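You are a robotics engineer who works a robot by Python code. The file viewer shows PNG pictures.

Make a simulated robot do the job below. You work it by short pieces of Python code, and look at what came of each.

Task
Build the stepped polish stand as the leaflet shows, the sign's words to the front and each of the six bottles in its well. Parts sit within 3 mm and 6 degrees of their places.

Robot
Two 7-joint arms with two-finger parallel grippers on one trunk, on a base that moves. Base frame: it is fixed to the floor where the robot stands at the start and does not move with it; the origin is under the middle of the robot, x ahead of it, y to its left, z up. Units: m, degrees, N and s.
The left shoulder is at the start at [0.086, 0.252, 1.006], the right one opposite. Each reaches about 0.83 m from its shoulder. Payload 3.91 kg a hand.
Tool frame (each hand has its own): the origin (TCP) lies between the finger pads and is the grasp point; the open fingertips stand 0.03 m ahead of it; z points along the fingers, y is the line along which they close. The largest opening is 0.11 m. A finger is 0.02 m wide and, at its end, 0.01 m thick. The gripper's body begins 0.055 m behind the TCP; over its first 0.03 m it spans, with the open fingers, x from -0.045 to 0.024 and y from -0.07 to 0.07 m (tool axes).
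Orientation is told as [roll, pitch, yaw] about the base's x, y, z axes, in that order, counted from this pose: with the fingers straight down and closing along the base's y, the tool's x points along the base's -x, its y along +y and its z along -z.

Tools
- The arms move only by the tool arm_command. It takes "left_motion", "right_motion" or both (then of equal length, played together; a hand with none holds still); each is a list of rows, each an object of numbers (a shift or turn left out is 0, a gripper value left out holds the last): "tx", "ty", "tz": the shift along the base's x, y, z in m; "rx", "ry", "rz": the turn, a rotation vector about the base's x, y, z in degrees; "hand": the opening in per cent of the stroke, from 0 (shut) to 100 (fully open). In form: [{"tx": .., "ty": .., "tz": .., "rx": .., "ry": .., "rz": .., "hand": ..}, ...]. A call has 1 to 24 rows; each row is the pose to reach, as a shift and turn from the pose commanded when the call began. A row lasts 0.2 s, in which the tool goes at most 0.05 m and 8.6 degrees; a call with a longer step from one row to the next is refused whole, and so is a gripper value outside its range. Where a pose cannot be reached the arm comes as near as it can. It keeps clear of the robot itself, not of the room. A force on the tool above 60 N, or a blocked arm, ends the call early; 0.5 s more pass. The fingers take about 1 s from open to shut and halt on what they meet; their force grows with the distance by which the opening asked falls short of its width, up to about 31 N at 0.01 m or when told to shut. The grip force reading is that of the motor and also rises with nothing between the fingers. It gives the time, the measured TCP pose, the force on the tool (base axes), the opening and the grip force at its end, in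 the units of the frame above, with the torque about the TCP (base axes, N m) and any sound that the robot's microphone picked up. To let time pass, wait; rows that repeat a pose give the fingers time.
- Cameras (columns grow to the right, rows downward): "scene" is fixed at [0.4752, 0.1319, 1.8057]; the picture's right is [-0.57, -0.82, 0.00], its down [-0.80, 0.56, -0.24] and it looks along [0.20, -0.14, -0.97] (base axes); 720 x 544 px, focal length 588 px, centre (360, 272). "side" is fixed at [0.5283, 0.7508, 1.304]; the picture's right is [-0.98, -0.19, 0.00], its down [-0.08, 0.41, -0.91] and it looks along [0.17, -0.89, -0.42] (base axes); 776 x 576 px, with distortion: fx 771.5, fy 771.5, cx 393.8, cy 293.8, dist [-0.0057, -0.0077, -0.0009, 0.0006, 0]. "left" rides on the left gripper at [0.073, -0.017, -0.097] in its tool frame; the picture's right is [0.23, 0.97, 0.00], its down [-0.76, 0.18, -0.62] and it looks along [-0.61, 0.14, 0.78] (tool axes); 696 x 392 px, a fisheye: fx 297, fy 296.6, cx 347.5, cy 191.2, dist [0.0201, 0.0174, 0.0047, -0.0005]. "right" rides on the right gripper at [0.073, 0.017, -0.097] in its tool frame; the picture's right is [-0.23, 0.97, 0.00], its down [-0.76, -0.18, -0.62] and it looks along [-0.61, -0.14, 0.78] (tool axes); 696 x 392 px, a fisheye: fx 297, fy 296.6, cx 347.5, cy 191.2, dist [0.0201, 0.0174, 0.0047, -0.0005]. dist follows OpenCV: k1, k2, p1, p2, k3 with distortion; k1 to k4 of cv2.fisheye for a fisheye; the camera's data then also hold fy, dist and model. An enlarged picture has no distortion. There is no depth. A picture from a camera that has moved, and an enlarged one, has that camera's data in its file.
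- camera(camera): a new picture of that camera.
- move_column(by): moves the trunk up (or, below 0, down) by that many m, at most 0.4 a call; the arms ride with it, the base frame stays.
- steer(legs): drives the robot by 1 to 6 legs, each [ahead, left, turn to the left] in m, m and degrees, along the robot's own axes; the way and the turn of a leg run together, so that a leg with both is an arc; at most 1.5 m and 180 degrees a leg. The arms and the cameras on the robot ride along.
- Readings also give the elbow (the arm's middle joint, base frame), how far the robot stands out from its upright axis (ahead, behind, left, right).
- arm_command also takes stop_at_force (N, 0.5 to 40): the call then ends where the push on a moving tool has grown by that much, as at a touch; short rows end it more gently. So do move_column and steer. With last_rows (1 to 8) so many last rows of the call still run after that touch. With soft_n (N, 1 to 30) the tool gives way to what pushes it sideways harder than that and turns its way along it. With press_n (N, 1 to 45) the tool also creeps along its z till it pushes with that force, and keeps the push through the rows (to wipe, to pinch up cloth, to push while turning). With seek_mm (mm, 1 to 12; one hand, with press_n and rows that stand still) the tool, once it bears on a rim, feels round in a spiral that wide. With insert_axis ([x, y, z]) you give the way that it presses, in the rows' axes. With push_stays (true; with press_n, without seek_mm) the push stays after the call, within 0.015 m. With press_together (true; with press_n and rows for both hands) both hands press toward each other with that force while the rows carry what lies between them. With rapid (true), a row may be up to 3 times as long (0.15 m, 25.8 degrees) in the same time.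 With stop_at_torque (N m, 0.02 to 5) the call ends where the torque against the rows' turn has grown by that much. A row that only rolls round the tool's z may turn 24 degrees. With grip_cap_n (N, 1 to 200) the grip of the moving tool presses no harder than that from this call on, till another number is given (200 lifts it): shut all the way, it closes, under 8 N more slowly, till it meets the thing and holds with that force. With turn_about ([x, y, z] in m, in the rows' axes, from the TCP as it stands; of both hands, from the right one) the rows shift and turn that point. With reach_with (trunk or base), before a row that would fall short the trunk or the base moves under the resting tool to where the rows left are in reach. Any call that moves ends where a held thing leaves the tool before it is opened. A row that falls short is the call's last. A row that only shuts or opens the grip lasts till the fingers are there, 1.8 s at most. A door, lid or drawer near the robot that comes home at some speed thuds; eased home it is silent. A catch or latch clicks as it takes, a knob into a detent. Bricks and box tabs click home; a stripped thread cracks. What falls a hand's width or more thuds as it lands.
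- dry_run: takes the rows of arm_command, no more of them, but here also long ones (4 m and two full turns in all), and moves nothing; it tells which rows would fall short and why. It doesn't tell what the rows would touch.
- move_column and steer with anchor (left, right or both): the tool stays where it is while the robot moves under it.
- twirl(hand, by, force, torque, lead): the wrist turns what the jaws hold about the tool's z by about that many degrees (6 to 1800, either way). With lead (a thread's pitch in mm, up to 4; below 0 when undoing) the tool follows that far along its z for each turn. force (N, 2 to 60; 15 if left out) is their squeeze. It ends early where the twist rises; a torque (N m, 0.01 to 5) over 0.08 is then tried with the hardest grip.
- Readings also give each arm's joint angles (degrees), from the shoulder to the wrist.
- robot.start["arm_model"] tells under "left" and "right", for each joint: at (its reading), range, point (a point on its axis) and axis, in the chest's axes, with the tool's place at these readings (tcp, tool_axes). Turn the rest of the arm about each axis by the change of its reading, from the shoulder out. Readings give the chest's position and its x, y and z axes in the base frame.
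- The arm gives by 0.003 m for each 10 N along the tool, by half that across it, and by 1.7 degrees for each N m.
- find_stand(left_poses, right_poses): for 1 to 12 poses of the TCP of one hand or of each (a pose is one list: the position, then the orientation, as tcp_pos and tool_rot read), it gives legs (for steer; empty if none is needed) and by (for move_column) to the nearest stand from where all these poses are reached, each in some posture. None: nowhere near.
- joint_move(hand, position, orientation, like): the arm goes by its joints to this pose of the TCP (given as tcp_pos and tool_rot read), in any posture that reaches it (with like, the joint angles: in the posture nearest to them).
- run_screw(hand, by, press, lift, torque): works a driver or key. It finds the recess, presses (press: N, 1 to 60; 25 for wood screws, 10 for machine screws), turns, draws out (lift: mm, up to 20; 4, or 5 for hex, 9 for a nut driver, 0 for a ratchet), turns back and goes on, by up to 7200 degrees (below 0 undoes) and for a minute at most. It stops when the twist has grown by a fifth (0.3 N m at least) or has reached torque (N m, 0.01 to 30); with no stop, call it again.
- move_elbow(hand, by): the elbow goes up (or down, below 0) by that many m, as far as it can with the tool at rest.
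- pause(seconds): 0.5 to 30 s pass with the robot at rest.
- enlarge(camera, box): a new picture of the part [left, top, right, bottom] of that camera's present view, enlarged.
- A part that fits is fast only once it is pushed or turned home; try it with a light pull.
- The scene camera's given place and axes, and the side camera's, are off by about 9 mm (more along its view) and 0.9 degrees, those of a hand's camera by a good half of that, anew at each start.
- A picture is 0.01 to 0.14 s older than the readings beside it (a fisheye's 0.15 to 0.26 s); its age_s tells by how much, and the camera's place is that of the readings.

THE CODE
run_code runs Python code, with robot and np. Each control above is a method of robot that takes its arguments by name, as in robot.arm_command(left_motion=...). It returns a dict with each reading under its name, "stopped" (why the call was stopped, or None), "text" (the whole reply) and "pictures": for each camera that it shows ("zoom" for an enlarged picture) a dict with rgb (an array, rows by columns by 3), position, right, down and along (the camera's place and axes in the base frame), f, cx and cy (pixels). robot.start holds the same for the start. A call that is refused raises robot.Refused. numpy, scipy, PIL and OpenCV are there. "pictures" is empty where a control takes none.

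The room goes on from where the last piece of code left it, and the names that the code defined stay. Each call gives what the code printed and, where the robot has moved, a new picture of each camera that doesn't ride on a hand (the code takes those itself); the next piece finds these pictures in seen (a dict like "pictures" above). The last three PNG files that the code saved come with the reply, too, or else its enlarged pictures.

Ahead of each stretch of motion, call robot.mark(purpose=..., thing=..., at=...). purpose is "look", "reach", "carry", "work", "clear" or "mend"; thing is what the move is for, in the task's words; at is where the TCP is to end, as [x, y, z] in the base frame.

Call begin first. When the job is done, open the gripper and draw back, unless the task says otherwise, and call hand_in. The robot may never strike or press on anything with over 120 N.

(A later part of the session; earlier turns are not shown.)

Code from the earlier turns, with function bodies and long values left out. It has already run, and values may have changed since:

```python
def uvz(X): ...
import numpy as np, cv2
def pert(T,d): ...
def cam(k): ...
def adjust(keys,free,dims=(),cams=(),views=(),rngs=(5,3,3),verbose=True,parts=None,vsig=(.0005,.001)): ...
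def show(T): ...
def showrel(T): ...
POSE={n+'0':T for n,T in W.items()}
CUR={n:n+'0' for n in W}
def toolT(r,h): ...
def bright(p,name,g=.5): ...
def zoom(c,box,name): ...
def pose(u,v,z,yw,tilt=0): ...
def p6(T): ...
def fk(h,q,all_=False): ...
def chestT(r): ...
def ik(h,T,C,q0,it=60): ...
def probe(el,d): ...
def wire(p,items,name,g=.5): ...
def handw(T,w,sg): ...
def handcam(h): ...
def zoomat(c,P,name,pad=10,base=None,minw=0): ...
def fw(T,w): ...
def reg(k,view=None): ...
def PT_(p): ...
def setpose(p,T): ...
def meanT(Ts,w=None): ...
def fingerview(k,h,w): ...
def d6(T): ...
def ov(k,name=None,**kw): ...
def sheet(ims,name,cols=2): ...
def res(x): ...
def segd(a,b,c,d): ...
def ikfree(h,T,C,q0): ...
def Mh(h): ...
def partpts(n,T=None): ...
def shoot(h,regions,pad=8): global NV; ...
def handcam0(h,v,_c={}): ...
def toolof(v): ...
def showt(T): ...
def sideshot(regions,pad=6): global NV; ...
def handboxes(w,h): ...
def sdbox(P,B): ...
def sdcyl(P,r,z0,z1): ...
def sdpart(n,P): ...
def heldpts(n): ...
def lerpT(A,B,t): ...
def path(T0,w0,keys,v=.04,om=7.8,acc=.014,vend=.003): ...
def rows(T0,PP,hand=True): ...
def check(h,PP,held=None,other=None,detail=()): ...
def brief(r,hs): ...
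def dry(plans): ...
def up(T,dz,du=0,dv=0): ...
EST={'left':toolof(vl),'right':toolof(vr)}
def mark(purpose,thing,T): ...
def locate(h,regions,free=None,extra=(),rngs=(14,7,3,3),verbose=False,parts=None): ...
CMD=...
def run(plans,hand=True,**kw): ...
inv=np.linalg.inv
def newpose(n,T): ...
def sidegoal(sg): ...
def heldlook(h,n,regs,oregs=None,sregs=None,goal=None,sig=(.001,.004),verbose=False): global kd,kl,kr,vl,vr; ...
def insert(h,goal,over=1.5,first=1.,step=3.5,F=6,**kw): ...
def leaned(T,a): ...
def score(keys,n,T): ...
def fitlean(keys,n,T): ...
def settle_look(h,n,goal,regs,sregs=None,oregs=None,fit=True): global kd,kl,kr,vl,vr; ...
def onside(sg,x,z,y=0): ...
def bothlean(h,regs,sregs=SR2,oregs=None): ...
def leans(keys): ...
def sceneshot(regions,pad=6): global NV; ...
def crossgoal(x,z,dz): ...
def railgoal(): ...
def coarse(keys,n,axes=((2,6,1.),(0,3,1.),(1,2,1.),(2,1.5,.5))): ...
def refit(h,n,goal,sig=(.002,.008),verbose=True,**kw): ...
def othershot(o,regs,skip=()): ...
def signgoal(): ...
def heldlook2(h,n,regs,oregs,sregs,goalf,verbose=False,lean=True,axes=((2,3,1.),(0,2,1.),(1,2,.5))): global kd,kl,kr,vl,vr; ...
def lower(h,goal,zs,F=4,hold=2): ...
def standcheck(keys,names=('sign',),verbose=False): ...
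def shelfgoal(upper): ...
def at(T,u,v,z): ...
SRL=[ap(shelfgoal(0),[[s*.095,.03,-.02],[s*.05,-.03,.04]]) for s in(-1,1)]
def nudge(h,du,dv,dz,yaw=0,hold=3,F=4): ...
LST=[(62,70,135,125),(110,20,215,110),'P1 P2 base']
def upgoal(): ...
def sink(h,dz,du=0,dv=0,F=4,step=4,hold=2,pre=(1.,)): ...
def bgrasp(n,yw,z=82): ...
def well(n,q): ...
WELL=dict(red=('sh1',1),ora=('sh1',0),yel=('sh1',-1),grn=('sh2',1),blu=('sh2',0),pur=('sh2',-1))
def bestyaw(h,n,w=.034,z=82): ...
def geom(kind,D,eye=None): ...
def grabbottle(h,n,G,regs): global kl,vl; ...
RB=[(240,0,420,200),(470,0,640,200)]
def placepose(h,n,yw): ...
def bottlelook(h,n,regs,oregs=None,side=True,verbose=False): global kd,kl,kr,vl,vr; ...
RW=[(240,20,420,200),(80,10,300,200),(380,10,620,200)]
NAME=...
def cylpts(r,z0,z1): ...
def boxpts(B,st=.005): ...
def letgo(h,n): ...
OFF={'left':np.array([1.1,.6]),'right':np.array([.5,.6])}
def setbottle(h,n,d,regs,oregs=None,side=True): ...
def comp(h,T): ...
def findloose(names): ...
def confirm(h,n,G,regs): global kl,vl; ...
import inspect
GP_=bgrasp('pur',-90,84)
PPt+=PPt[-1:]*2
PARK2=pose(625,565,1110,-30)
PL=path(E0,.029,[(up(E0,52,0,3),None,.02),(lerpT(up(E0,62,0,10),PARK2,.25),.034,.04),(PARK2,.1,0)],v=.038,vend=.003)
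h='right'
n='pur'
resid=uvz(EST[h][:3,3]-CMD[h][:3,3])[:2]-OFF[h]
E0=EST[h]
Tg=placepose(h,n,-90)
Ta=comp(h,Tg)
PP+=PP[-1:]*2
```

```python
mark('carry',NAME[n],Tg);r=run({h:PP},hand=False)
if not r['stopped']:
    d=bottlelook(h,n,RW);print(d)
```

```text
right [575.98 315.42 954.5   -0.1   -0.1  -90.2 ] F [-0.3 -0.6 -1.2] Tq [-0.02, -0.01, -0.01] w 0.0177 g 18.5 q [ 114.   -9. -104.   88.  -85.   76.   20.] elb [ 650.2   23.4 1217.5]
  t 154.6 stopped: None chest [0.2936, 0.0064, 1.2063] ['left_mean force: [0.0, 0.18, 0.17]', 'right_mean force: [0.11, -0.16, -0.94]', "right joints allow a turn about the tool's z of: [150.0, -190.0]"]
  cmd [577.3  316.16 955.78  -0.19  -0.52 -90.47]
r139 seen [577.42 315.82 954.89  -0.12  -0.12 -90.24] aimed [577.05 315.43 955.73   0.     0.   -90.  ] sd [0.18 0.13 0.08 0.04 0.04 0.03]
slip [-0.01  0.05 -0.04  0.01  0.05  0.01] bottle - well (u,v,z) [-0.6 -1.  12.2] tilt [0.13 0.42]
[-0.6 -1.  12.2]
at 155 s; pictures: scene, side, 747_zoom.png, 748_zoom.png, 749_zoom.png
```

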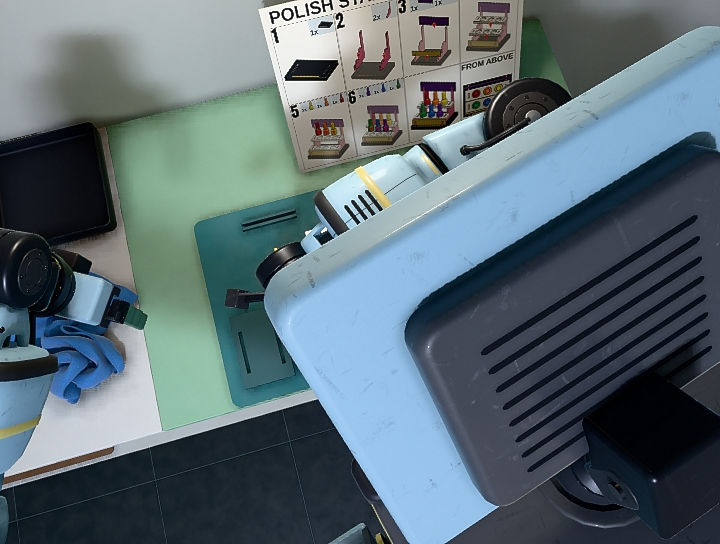

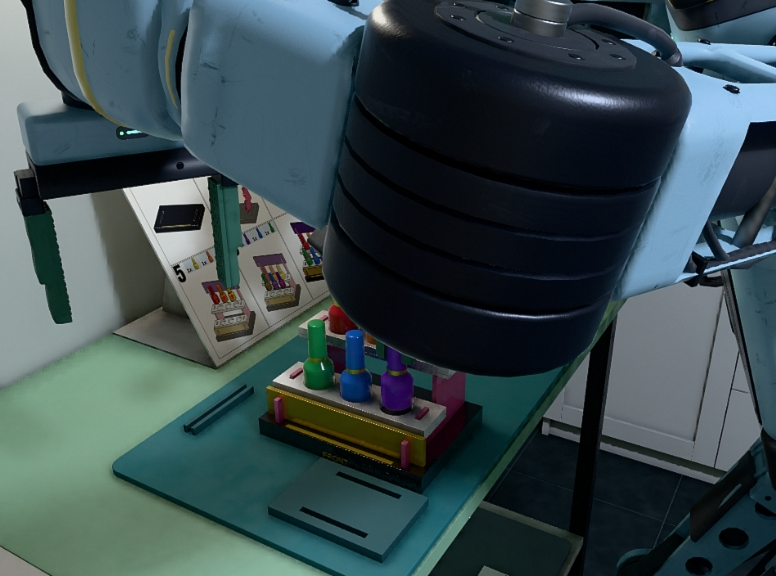

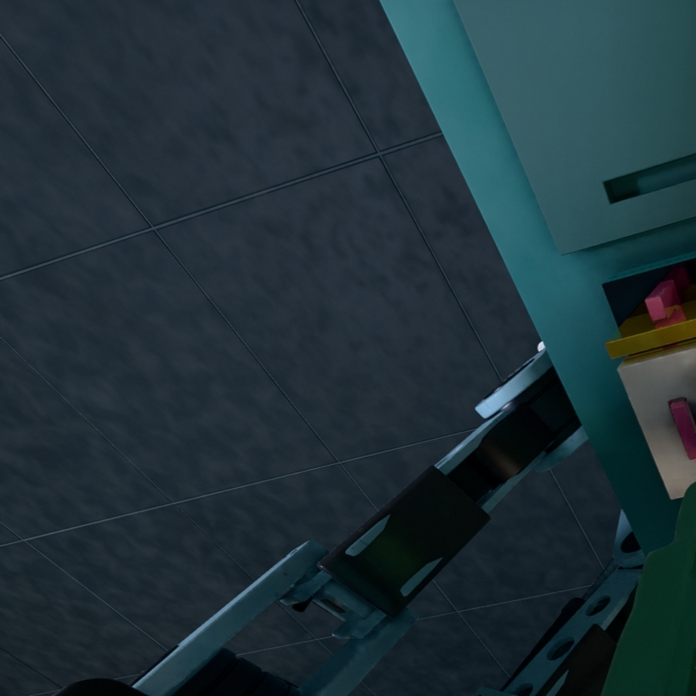

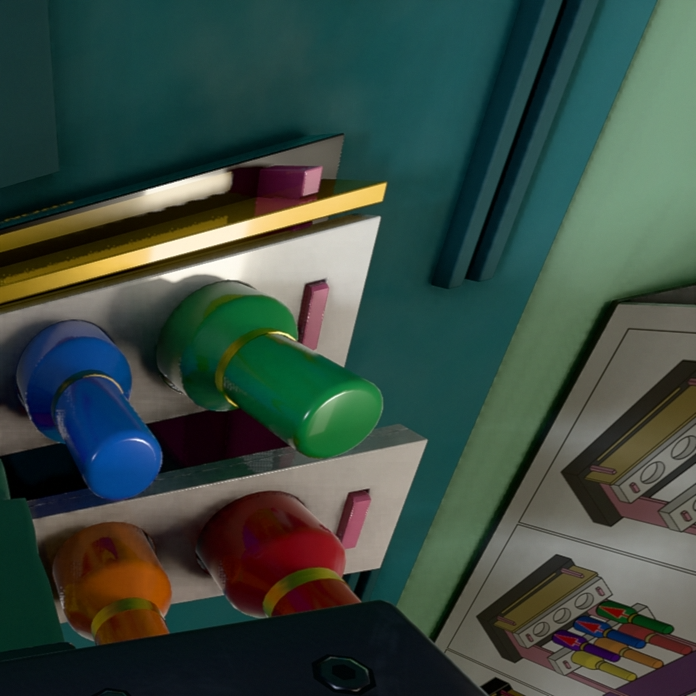

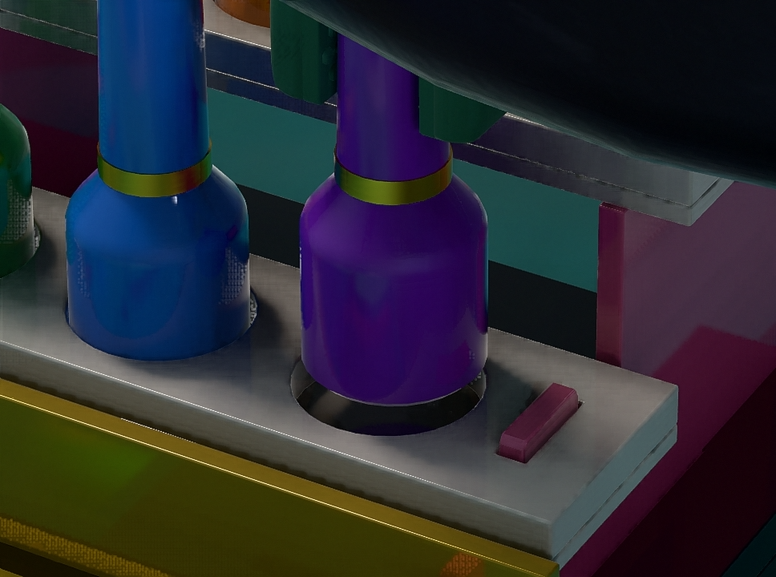

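```python
ok=setbottle('right','pur',d,RW);print(ok)
```

```text
correction [0.48 0.64]
  right [575.33 316.36 943.7   -0.1   -0.1  -90.2 ] F [-0.3 -0.  -0.2] Tq [-0.04, 0.06, -0.01] w 0.0177 g 19.0 q [ 113.   -9. -105.   87.  -86.   75.   20.] elb [ 649.7   24.7 1208.8]
  t 156.4 stopped: None chest [0.2935, 0.0063, 1.2063] ["right joints allow a turn about the tool's z of: [150.0, -190.0]"]
  cmd [577.78 316.8  943.68  -0.19  -0.52 -90.47]
r141 seen [577.47 317.2  943.23  -0.21  -0.09 -90.25] aimed [577.96 316.46 942.82  -0.15  -0.12 -90.25] sd [0.17 0.13 0.08 0.04 0.04 0.03]
slip [-0.19  0.02 -0.02  0.24 -0.05  0.01] bottle - well (u,v,z) [-0.9  0.4  0.5] tilt [0.25 0.15]
  right [575.3  316.45 943.8   -0.1   -0.1  -90.2 ] F [ 0.3  0.  -0.4] Tq [-0.01, -0.02, 0.0] w 0.0287 g 0.1 q [ 113.   -9. -105.   87.  -86.   75.   20.] elb [ 649.7   24.7 1208.8]
  t 157.4 stopped: None chest [0.2935, 0.0063, 1.2062] ['left_mean force: [-0.14, -0.03, 0.13]', 'right_mean force: [-0.22, 0.34, 0.01]', "right joints allow a turn about the tool's z of: [150.0, -190.0]"]
  cmd [577.78 316.8  943.68  -0.19  -0.52 -90.47]
True
at 157 s; pictures: scene, side, 755_zoom.png, 756_zoom.png, 757_zoom.png
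```

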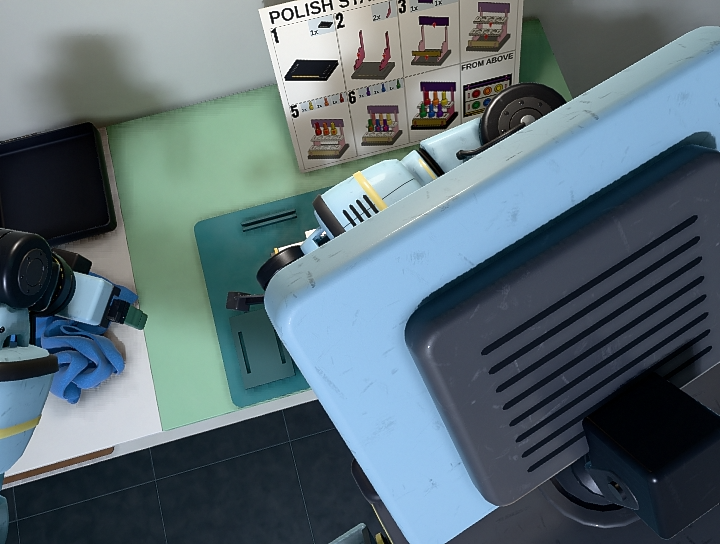

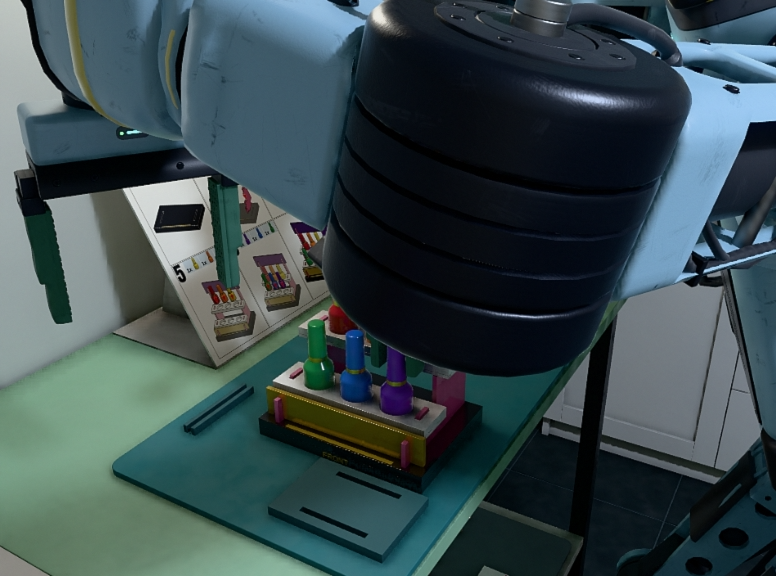

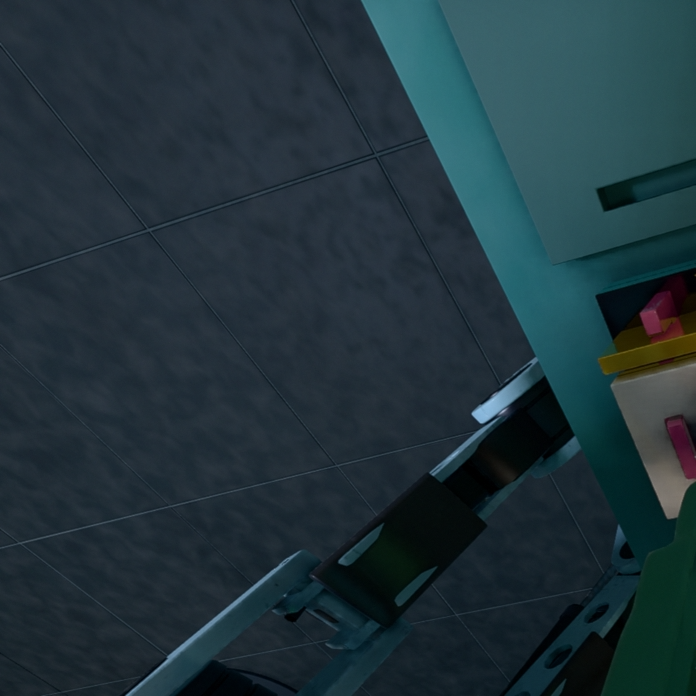

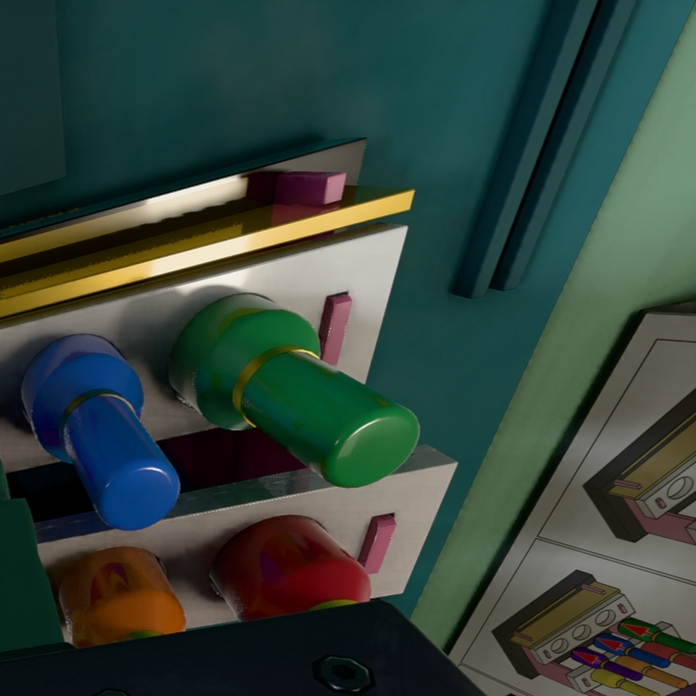

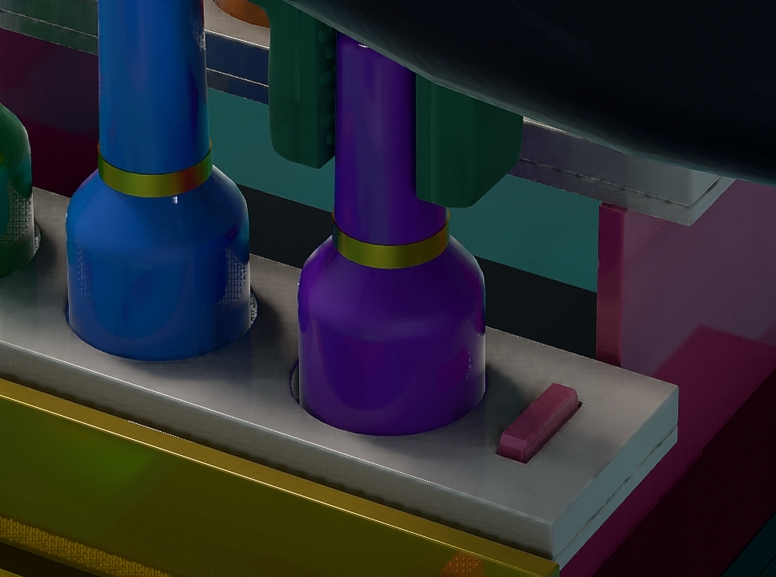

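```python
E0=EST['right'];REST=pose(545,70,1135,-30)
PR=path(E0,.029,[(up(E0,52,0,3),None,.02),(at(E0,575,322,1135),.034,.06),(REST,.1,0)],v=.038,vend=.003)
print(len(PR),[tuple(int(x) for x in np.round(uvz(T[:3,3])))+(round(w*1e3),) for T,w in PR])
check('right',PR,detail=['hand-sign','hand-yel','hand-pur']);dry({'right':PR})
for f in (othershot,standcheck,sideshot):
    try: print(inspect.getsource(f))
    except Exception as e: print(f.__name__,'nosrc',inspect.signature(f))
```

```text
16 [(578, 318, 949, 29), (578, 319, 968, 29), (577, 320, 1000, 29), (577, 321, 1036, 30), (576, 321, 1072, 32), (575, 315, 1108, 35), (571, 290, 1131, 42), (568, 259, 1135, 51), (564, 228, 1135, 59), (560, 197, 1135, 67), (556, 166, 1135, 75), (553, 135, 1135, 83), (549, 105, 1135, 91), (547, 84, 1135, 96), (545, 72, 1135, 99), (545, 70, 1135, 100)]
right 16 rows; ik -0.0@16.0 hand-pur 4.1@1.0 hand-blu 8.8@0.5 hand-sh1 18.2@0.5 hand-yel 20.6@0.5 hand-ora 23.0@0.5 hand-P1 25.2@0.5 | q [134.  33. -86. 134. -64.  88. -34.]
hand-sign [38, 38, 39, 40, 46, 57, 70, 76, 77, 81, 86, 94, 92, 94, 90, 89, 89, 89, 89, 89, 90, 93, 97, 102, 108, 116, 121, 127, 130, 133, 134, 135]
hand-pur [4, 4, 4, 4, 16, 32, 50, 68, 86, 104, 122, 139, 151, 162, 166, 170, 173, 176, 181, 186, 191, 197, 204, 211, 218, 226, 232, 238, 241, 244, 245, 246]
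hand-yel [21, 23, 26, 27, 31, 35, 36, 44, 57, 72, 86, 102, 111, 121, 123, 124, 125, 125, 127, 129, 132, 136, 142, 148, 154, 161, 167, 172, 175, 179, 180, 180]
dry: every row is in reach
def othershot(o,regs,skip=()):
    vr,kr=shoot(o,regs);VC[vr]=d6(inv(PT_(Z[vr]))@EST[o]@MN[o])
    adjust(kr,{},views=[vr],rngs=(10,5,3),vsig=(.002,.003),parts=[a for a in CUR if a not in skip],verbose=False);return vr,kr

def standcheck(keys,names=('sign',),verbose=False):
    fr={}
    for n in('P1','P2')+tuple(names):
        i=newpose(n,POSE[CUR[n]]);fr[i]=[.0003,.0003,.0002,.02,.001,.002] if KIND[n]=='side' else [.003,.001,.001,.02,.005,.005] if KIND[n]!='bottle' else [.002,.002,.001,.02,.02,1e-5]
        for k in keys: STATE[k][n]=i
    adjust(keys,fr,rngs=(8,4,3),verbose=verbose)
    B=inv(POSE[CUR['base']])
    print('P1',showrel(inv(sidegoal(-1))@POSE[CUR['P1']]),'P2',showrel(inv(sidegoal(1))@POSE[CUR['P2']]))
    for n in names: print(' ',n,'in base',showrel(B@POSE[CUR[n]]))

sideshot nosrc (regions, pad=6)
at 157 s; pictures: scene, side
```

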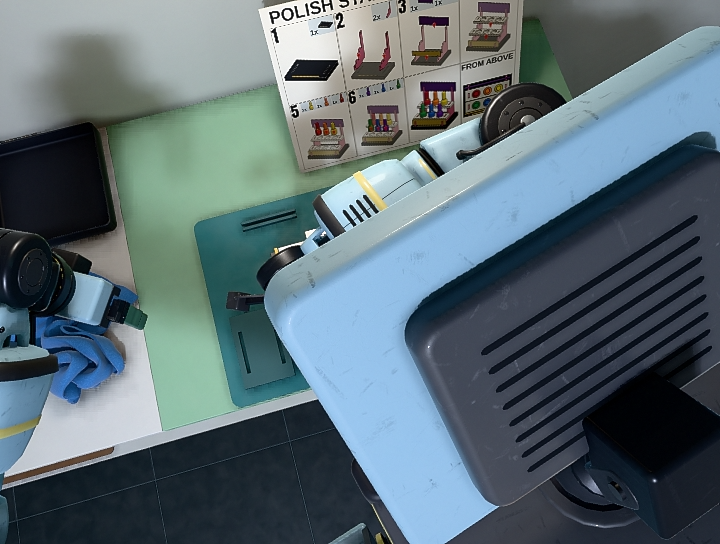

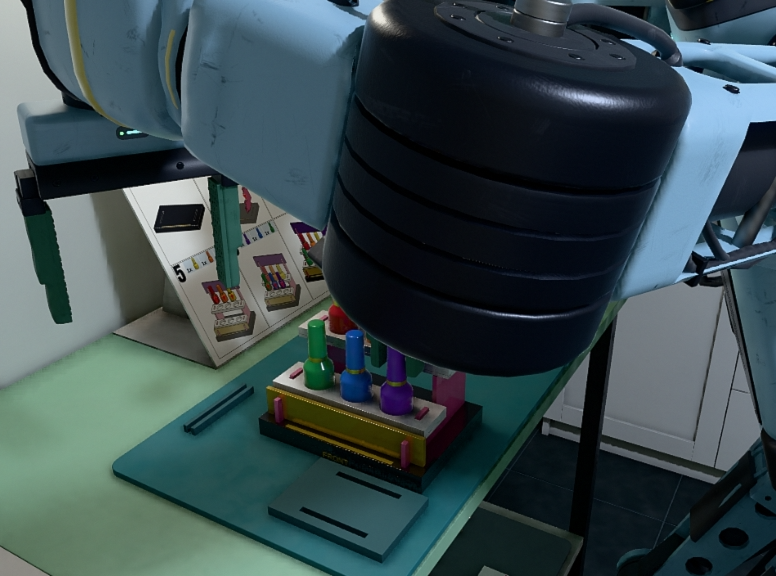

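```python
mark('clear',NAME['pur'],REST);r=run({'right':PR})
from PIL import Image
for c in('left','right'):
    Image.fromarray(robot.camera(camera=c)['pictures'][c]['rgb']).save(c+'_end.png')
```

```text
right [ 543.61   68.24 1133.      0.2     0.1   -30.2 ] F [ 0.1 -0.9  0.7] Tq [0.01, 0.0, 0.0] w 0.0997 g 0.0 q [123.  32. -76. 135. -67.  96. -30.] elb [ 670.  -207.  1279.4]
  t 160.9 stopped: None chest [0.2935, 0.0062, 1.2062] ["right joints allow a turn about the tool's z of: [220.0, -150.0]"]
  cmd [ 545.26   69.58 1135.41    0.04   -0.42  -30.21]
at 161 s; pictures: scene, side, left_end.png, right_end.png
```

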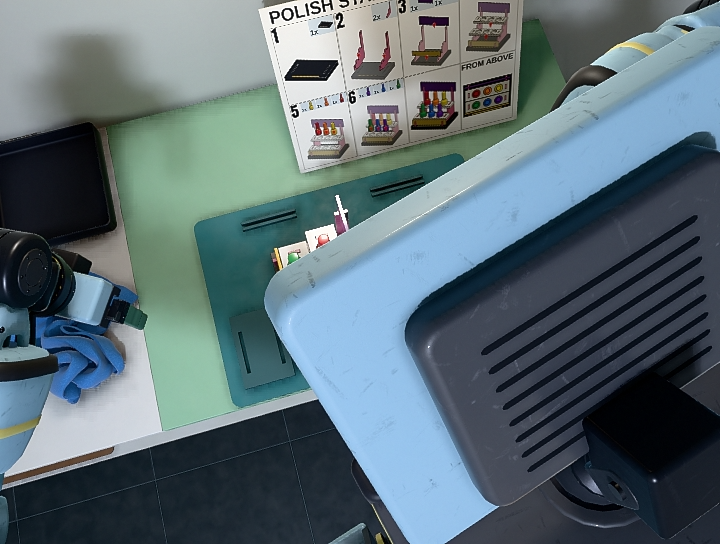

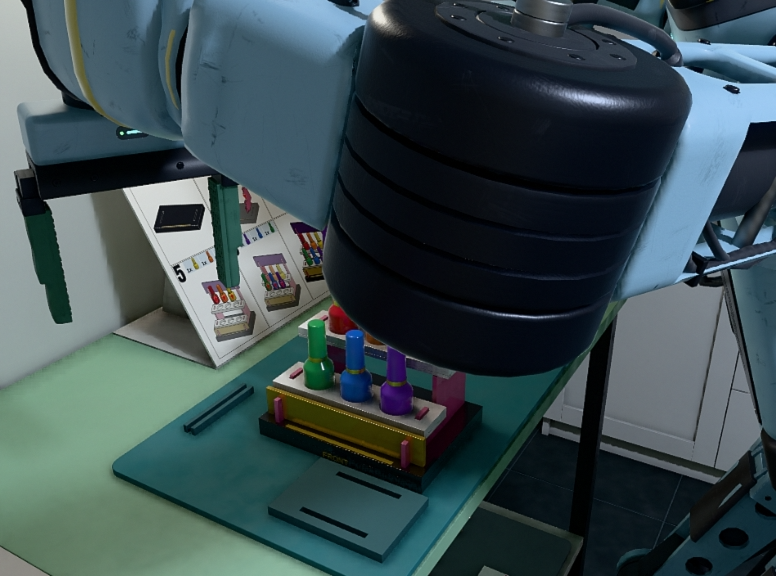

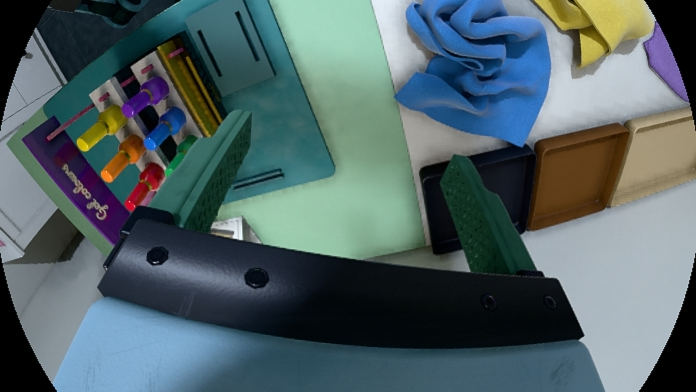

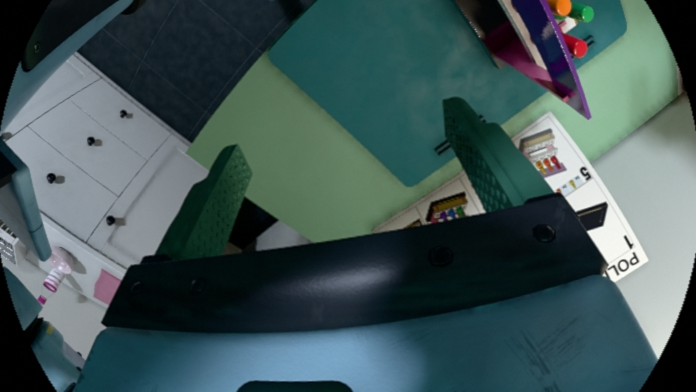

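```python
v1,k1=othershot('left',[(20,100,150,240),(60,50,210,210),(130,10,290,150),(20,30,240,245)])
v2,k2=othershot('right',[(455,0,610,130)])
k3=sideshot(SRL)
ks=k1+k2+k3
standcheck(ks,('sign','rail','sh2','sh1','red','ora','yel','grn','blu','pur'))
for b in WELL:
    P_=POSE[CUR[b]];print(b,'minus well',uvz(P_[:3,3]-well(*WELL[b])[:3,3]),'tilt',round(float(np.degrees(np.arccos(P_[2,2]))),2))
ov(k1[3],'a.png');ov(k2[0],'b.png')
z=robot.enlarge(camera='left',box=[20,30,240,245])['pictures']['zoom']['rgb']
Image.fromarray(z).rotate(-120,resample=Image.BICUBIC,expand=True).save('c.png')
```

```text
P1 [ 0.23 -0.25  0.1  -0.07  0.05  0.1 ] P2 [-0.42 -0.29  0.04  0.   -0.04  0.17]
  sign in base [ -0.39 -57.14 137.57   0.02  -0.02   0.53]
  rail in base [  -0.34   57.31    2.11    0.05    0.22 -179.57]
  sh2 in base [-0.54 29.04 39.69  0.07  0.02  0.31]
  sh1 in base [   0.24  -21.79   81.8    -0.06    0.08 -179.53]
  red in base [ 47.65 -21.18  73.97  -0.25   0.35 -69.99]
  ora in base [ -0.73 -20.52  74.54   0.4    0.33   2.43]
  yel in base [-47.76 -20.98  74.55   0.92  -0.09  70.49]
  grn in base [46.2  30.15 32.27  0.15  0.21 19.96]
  blu in base [-0.88 30.32 32.49  0.46  0.3  19.32]
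  pur in base [-48.65  29.12  32.67  -0.04   0.23  19.56]
red minus well [ 0.3  0.2 -0.2] tilt 0.4
ora minus well [-1.   1.3  0.3] tilt 0.52
yel minus well [-0.9  1.2  0.3] tilt 0.87
grn minus well [-0.4  0.9  0.2] tilt 0.26
blu minus well [-0.3  1.3  0.4] tilt 0.55
pur minus well [-1.   0.3  0.6] tilt 0.23
at 161 s; pictures: a.png, b.png, c.png
```

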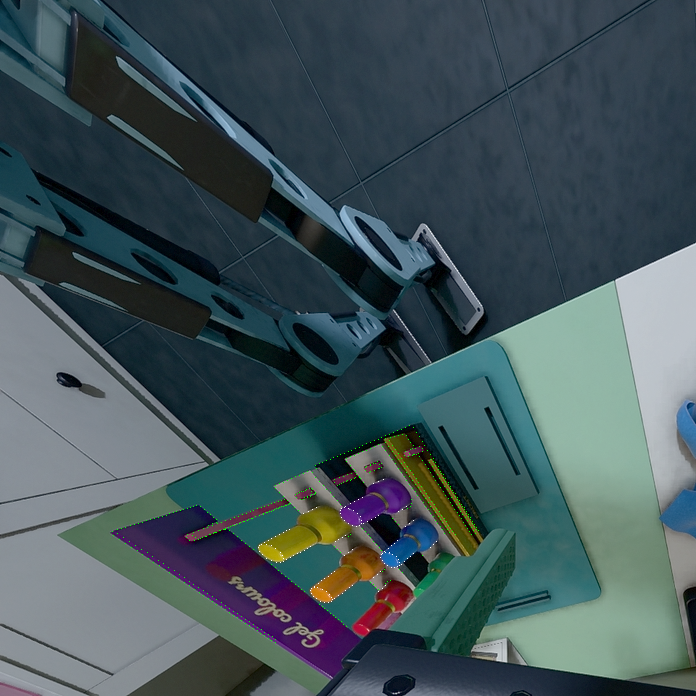

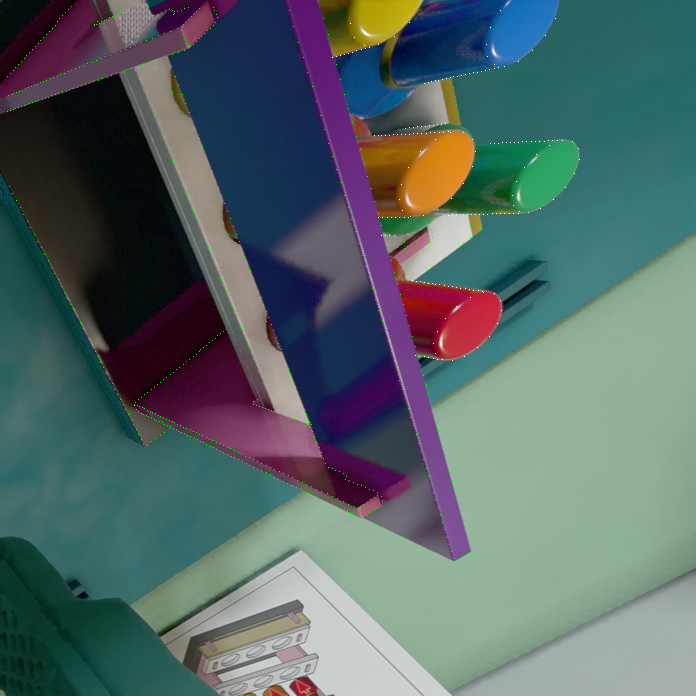

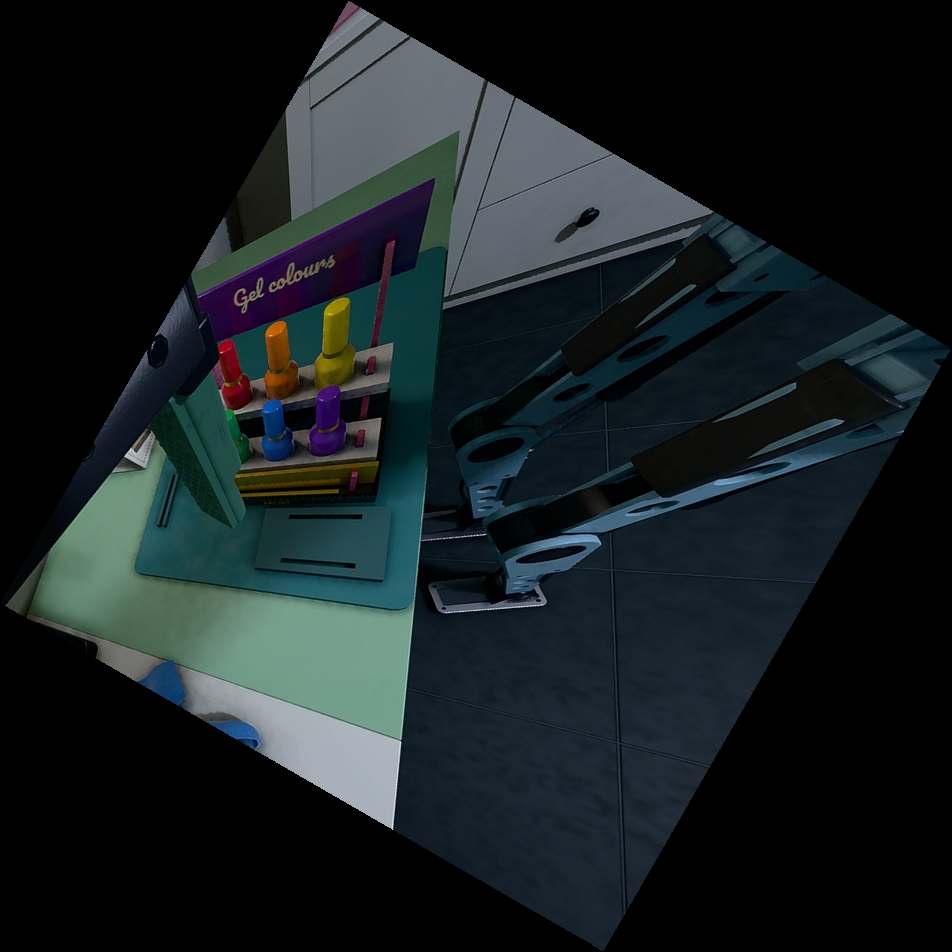

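Request:
hand_in()

```text
Handed in.
```

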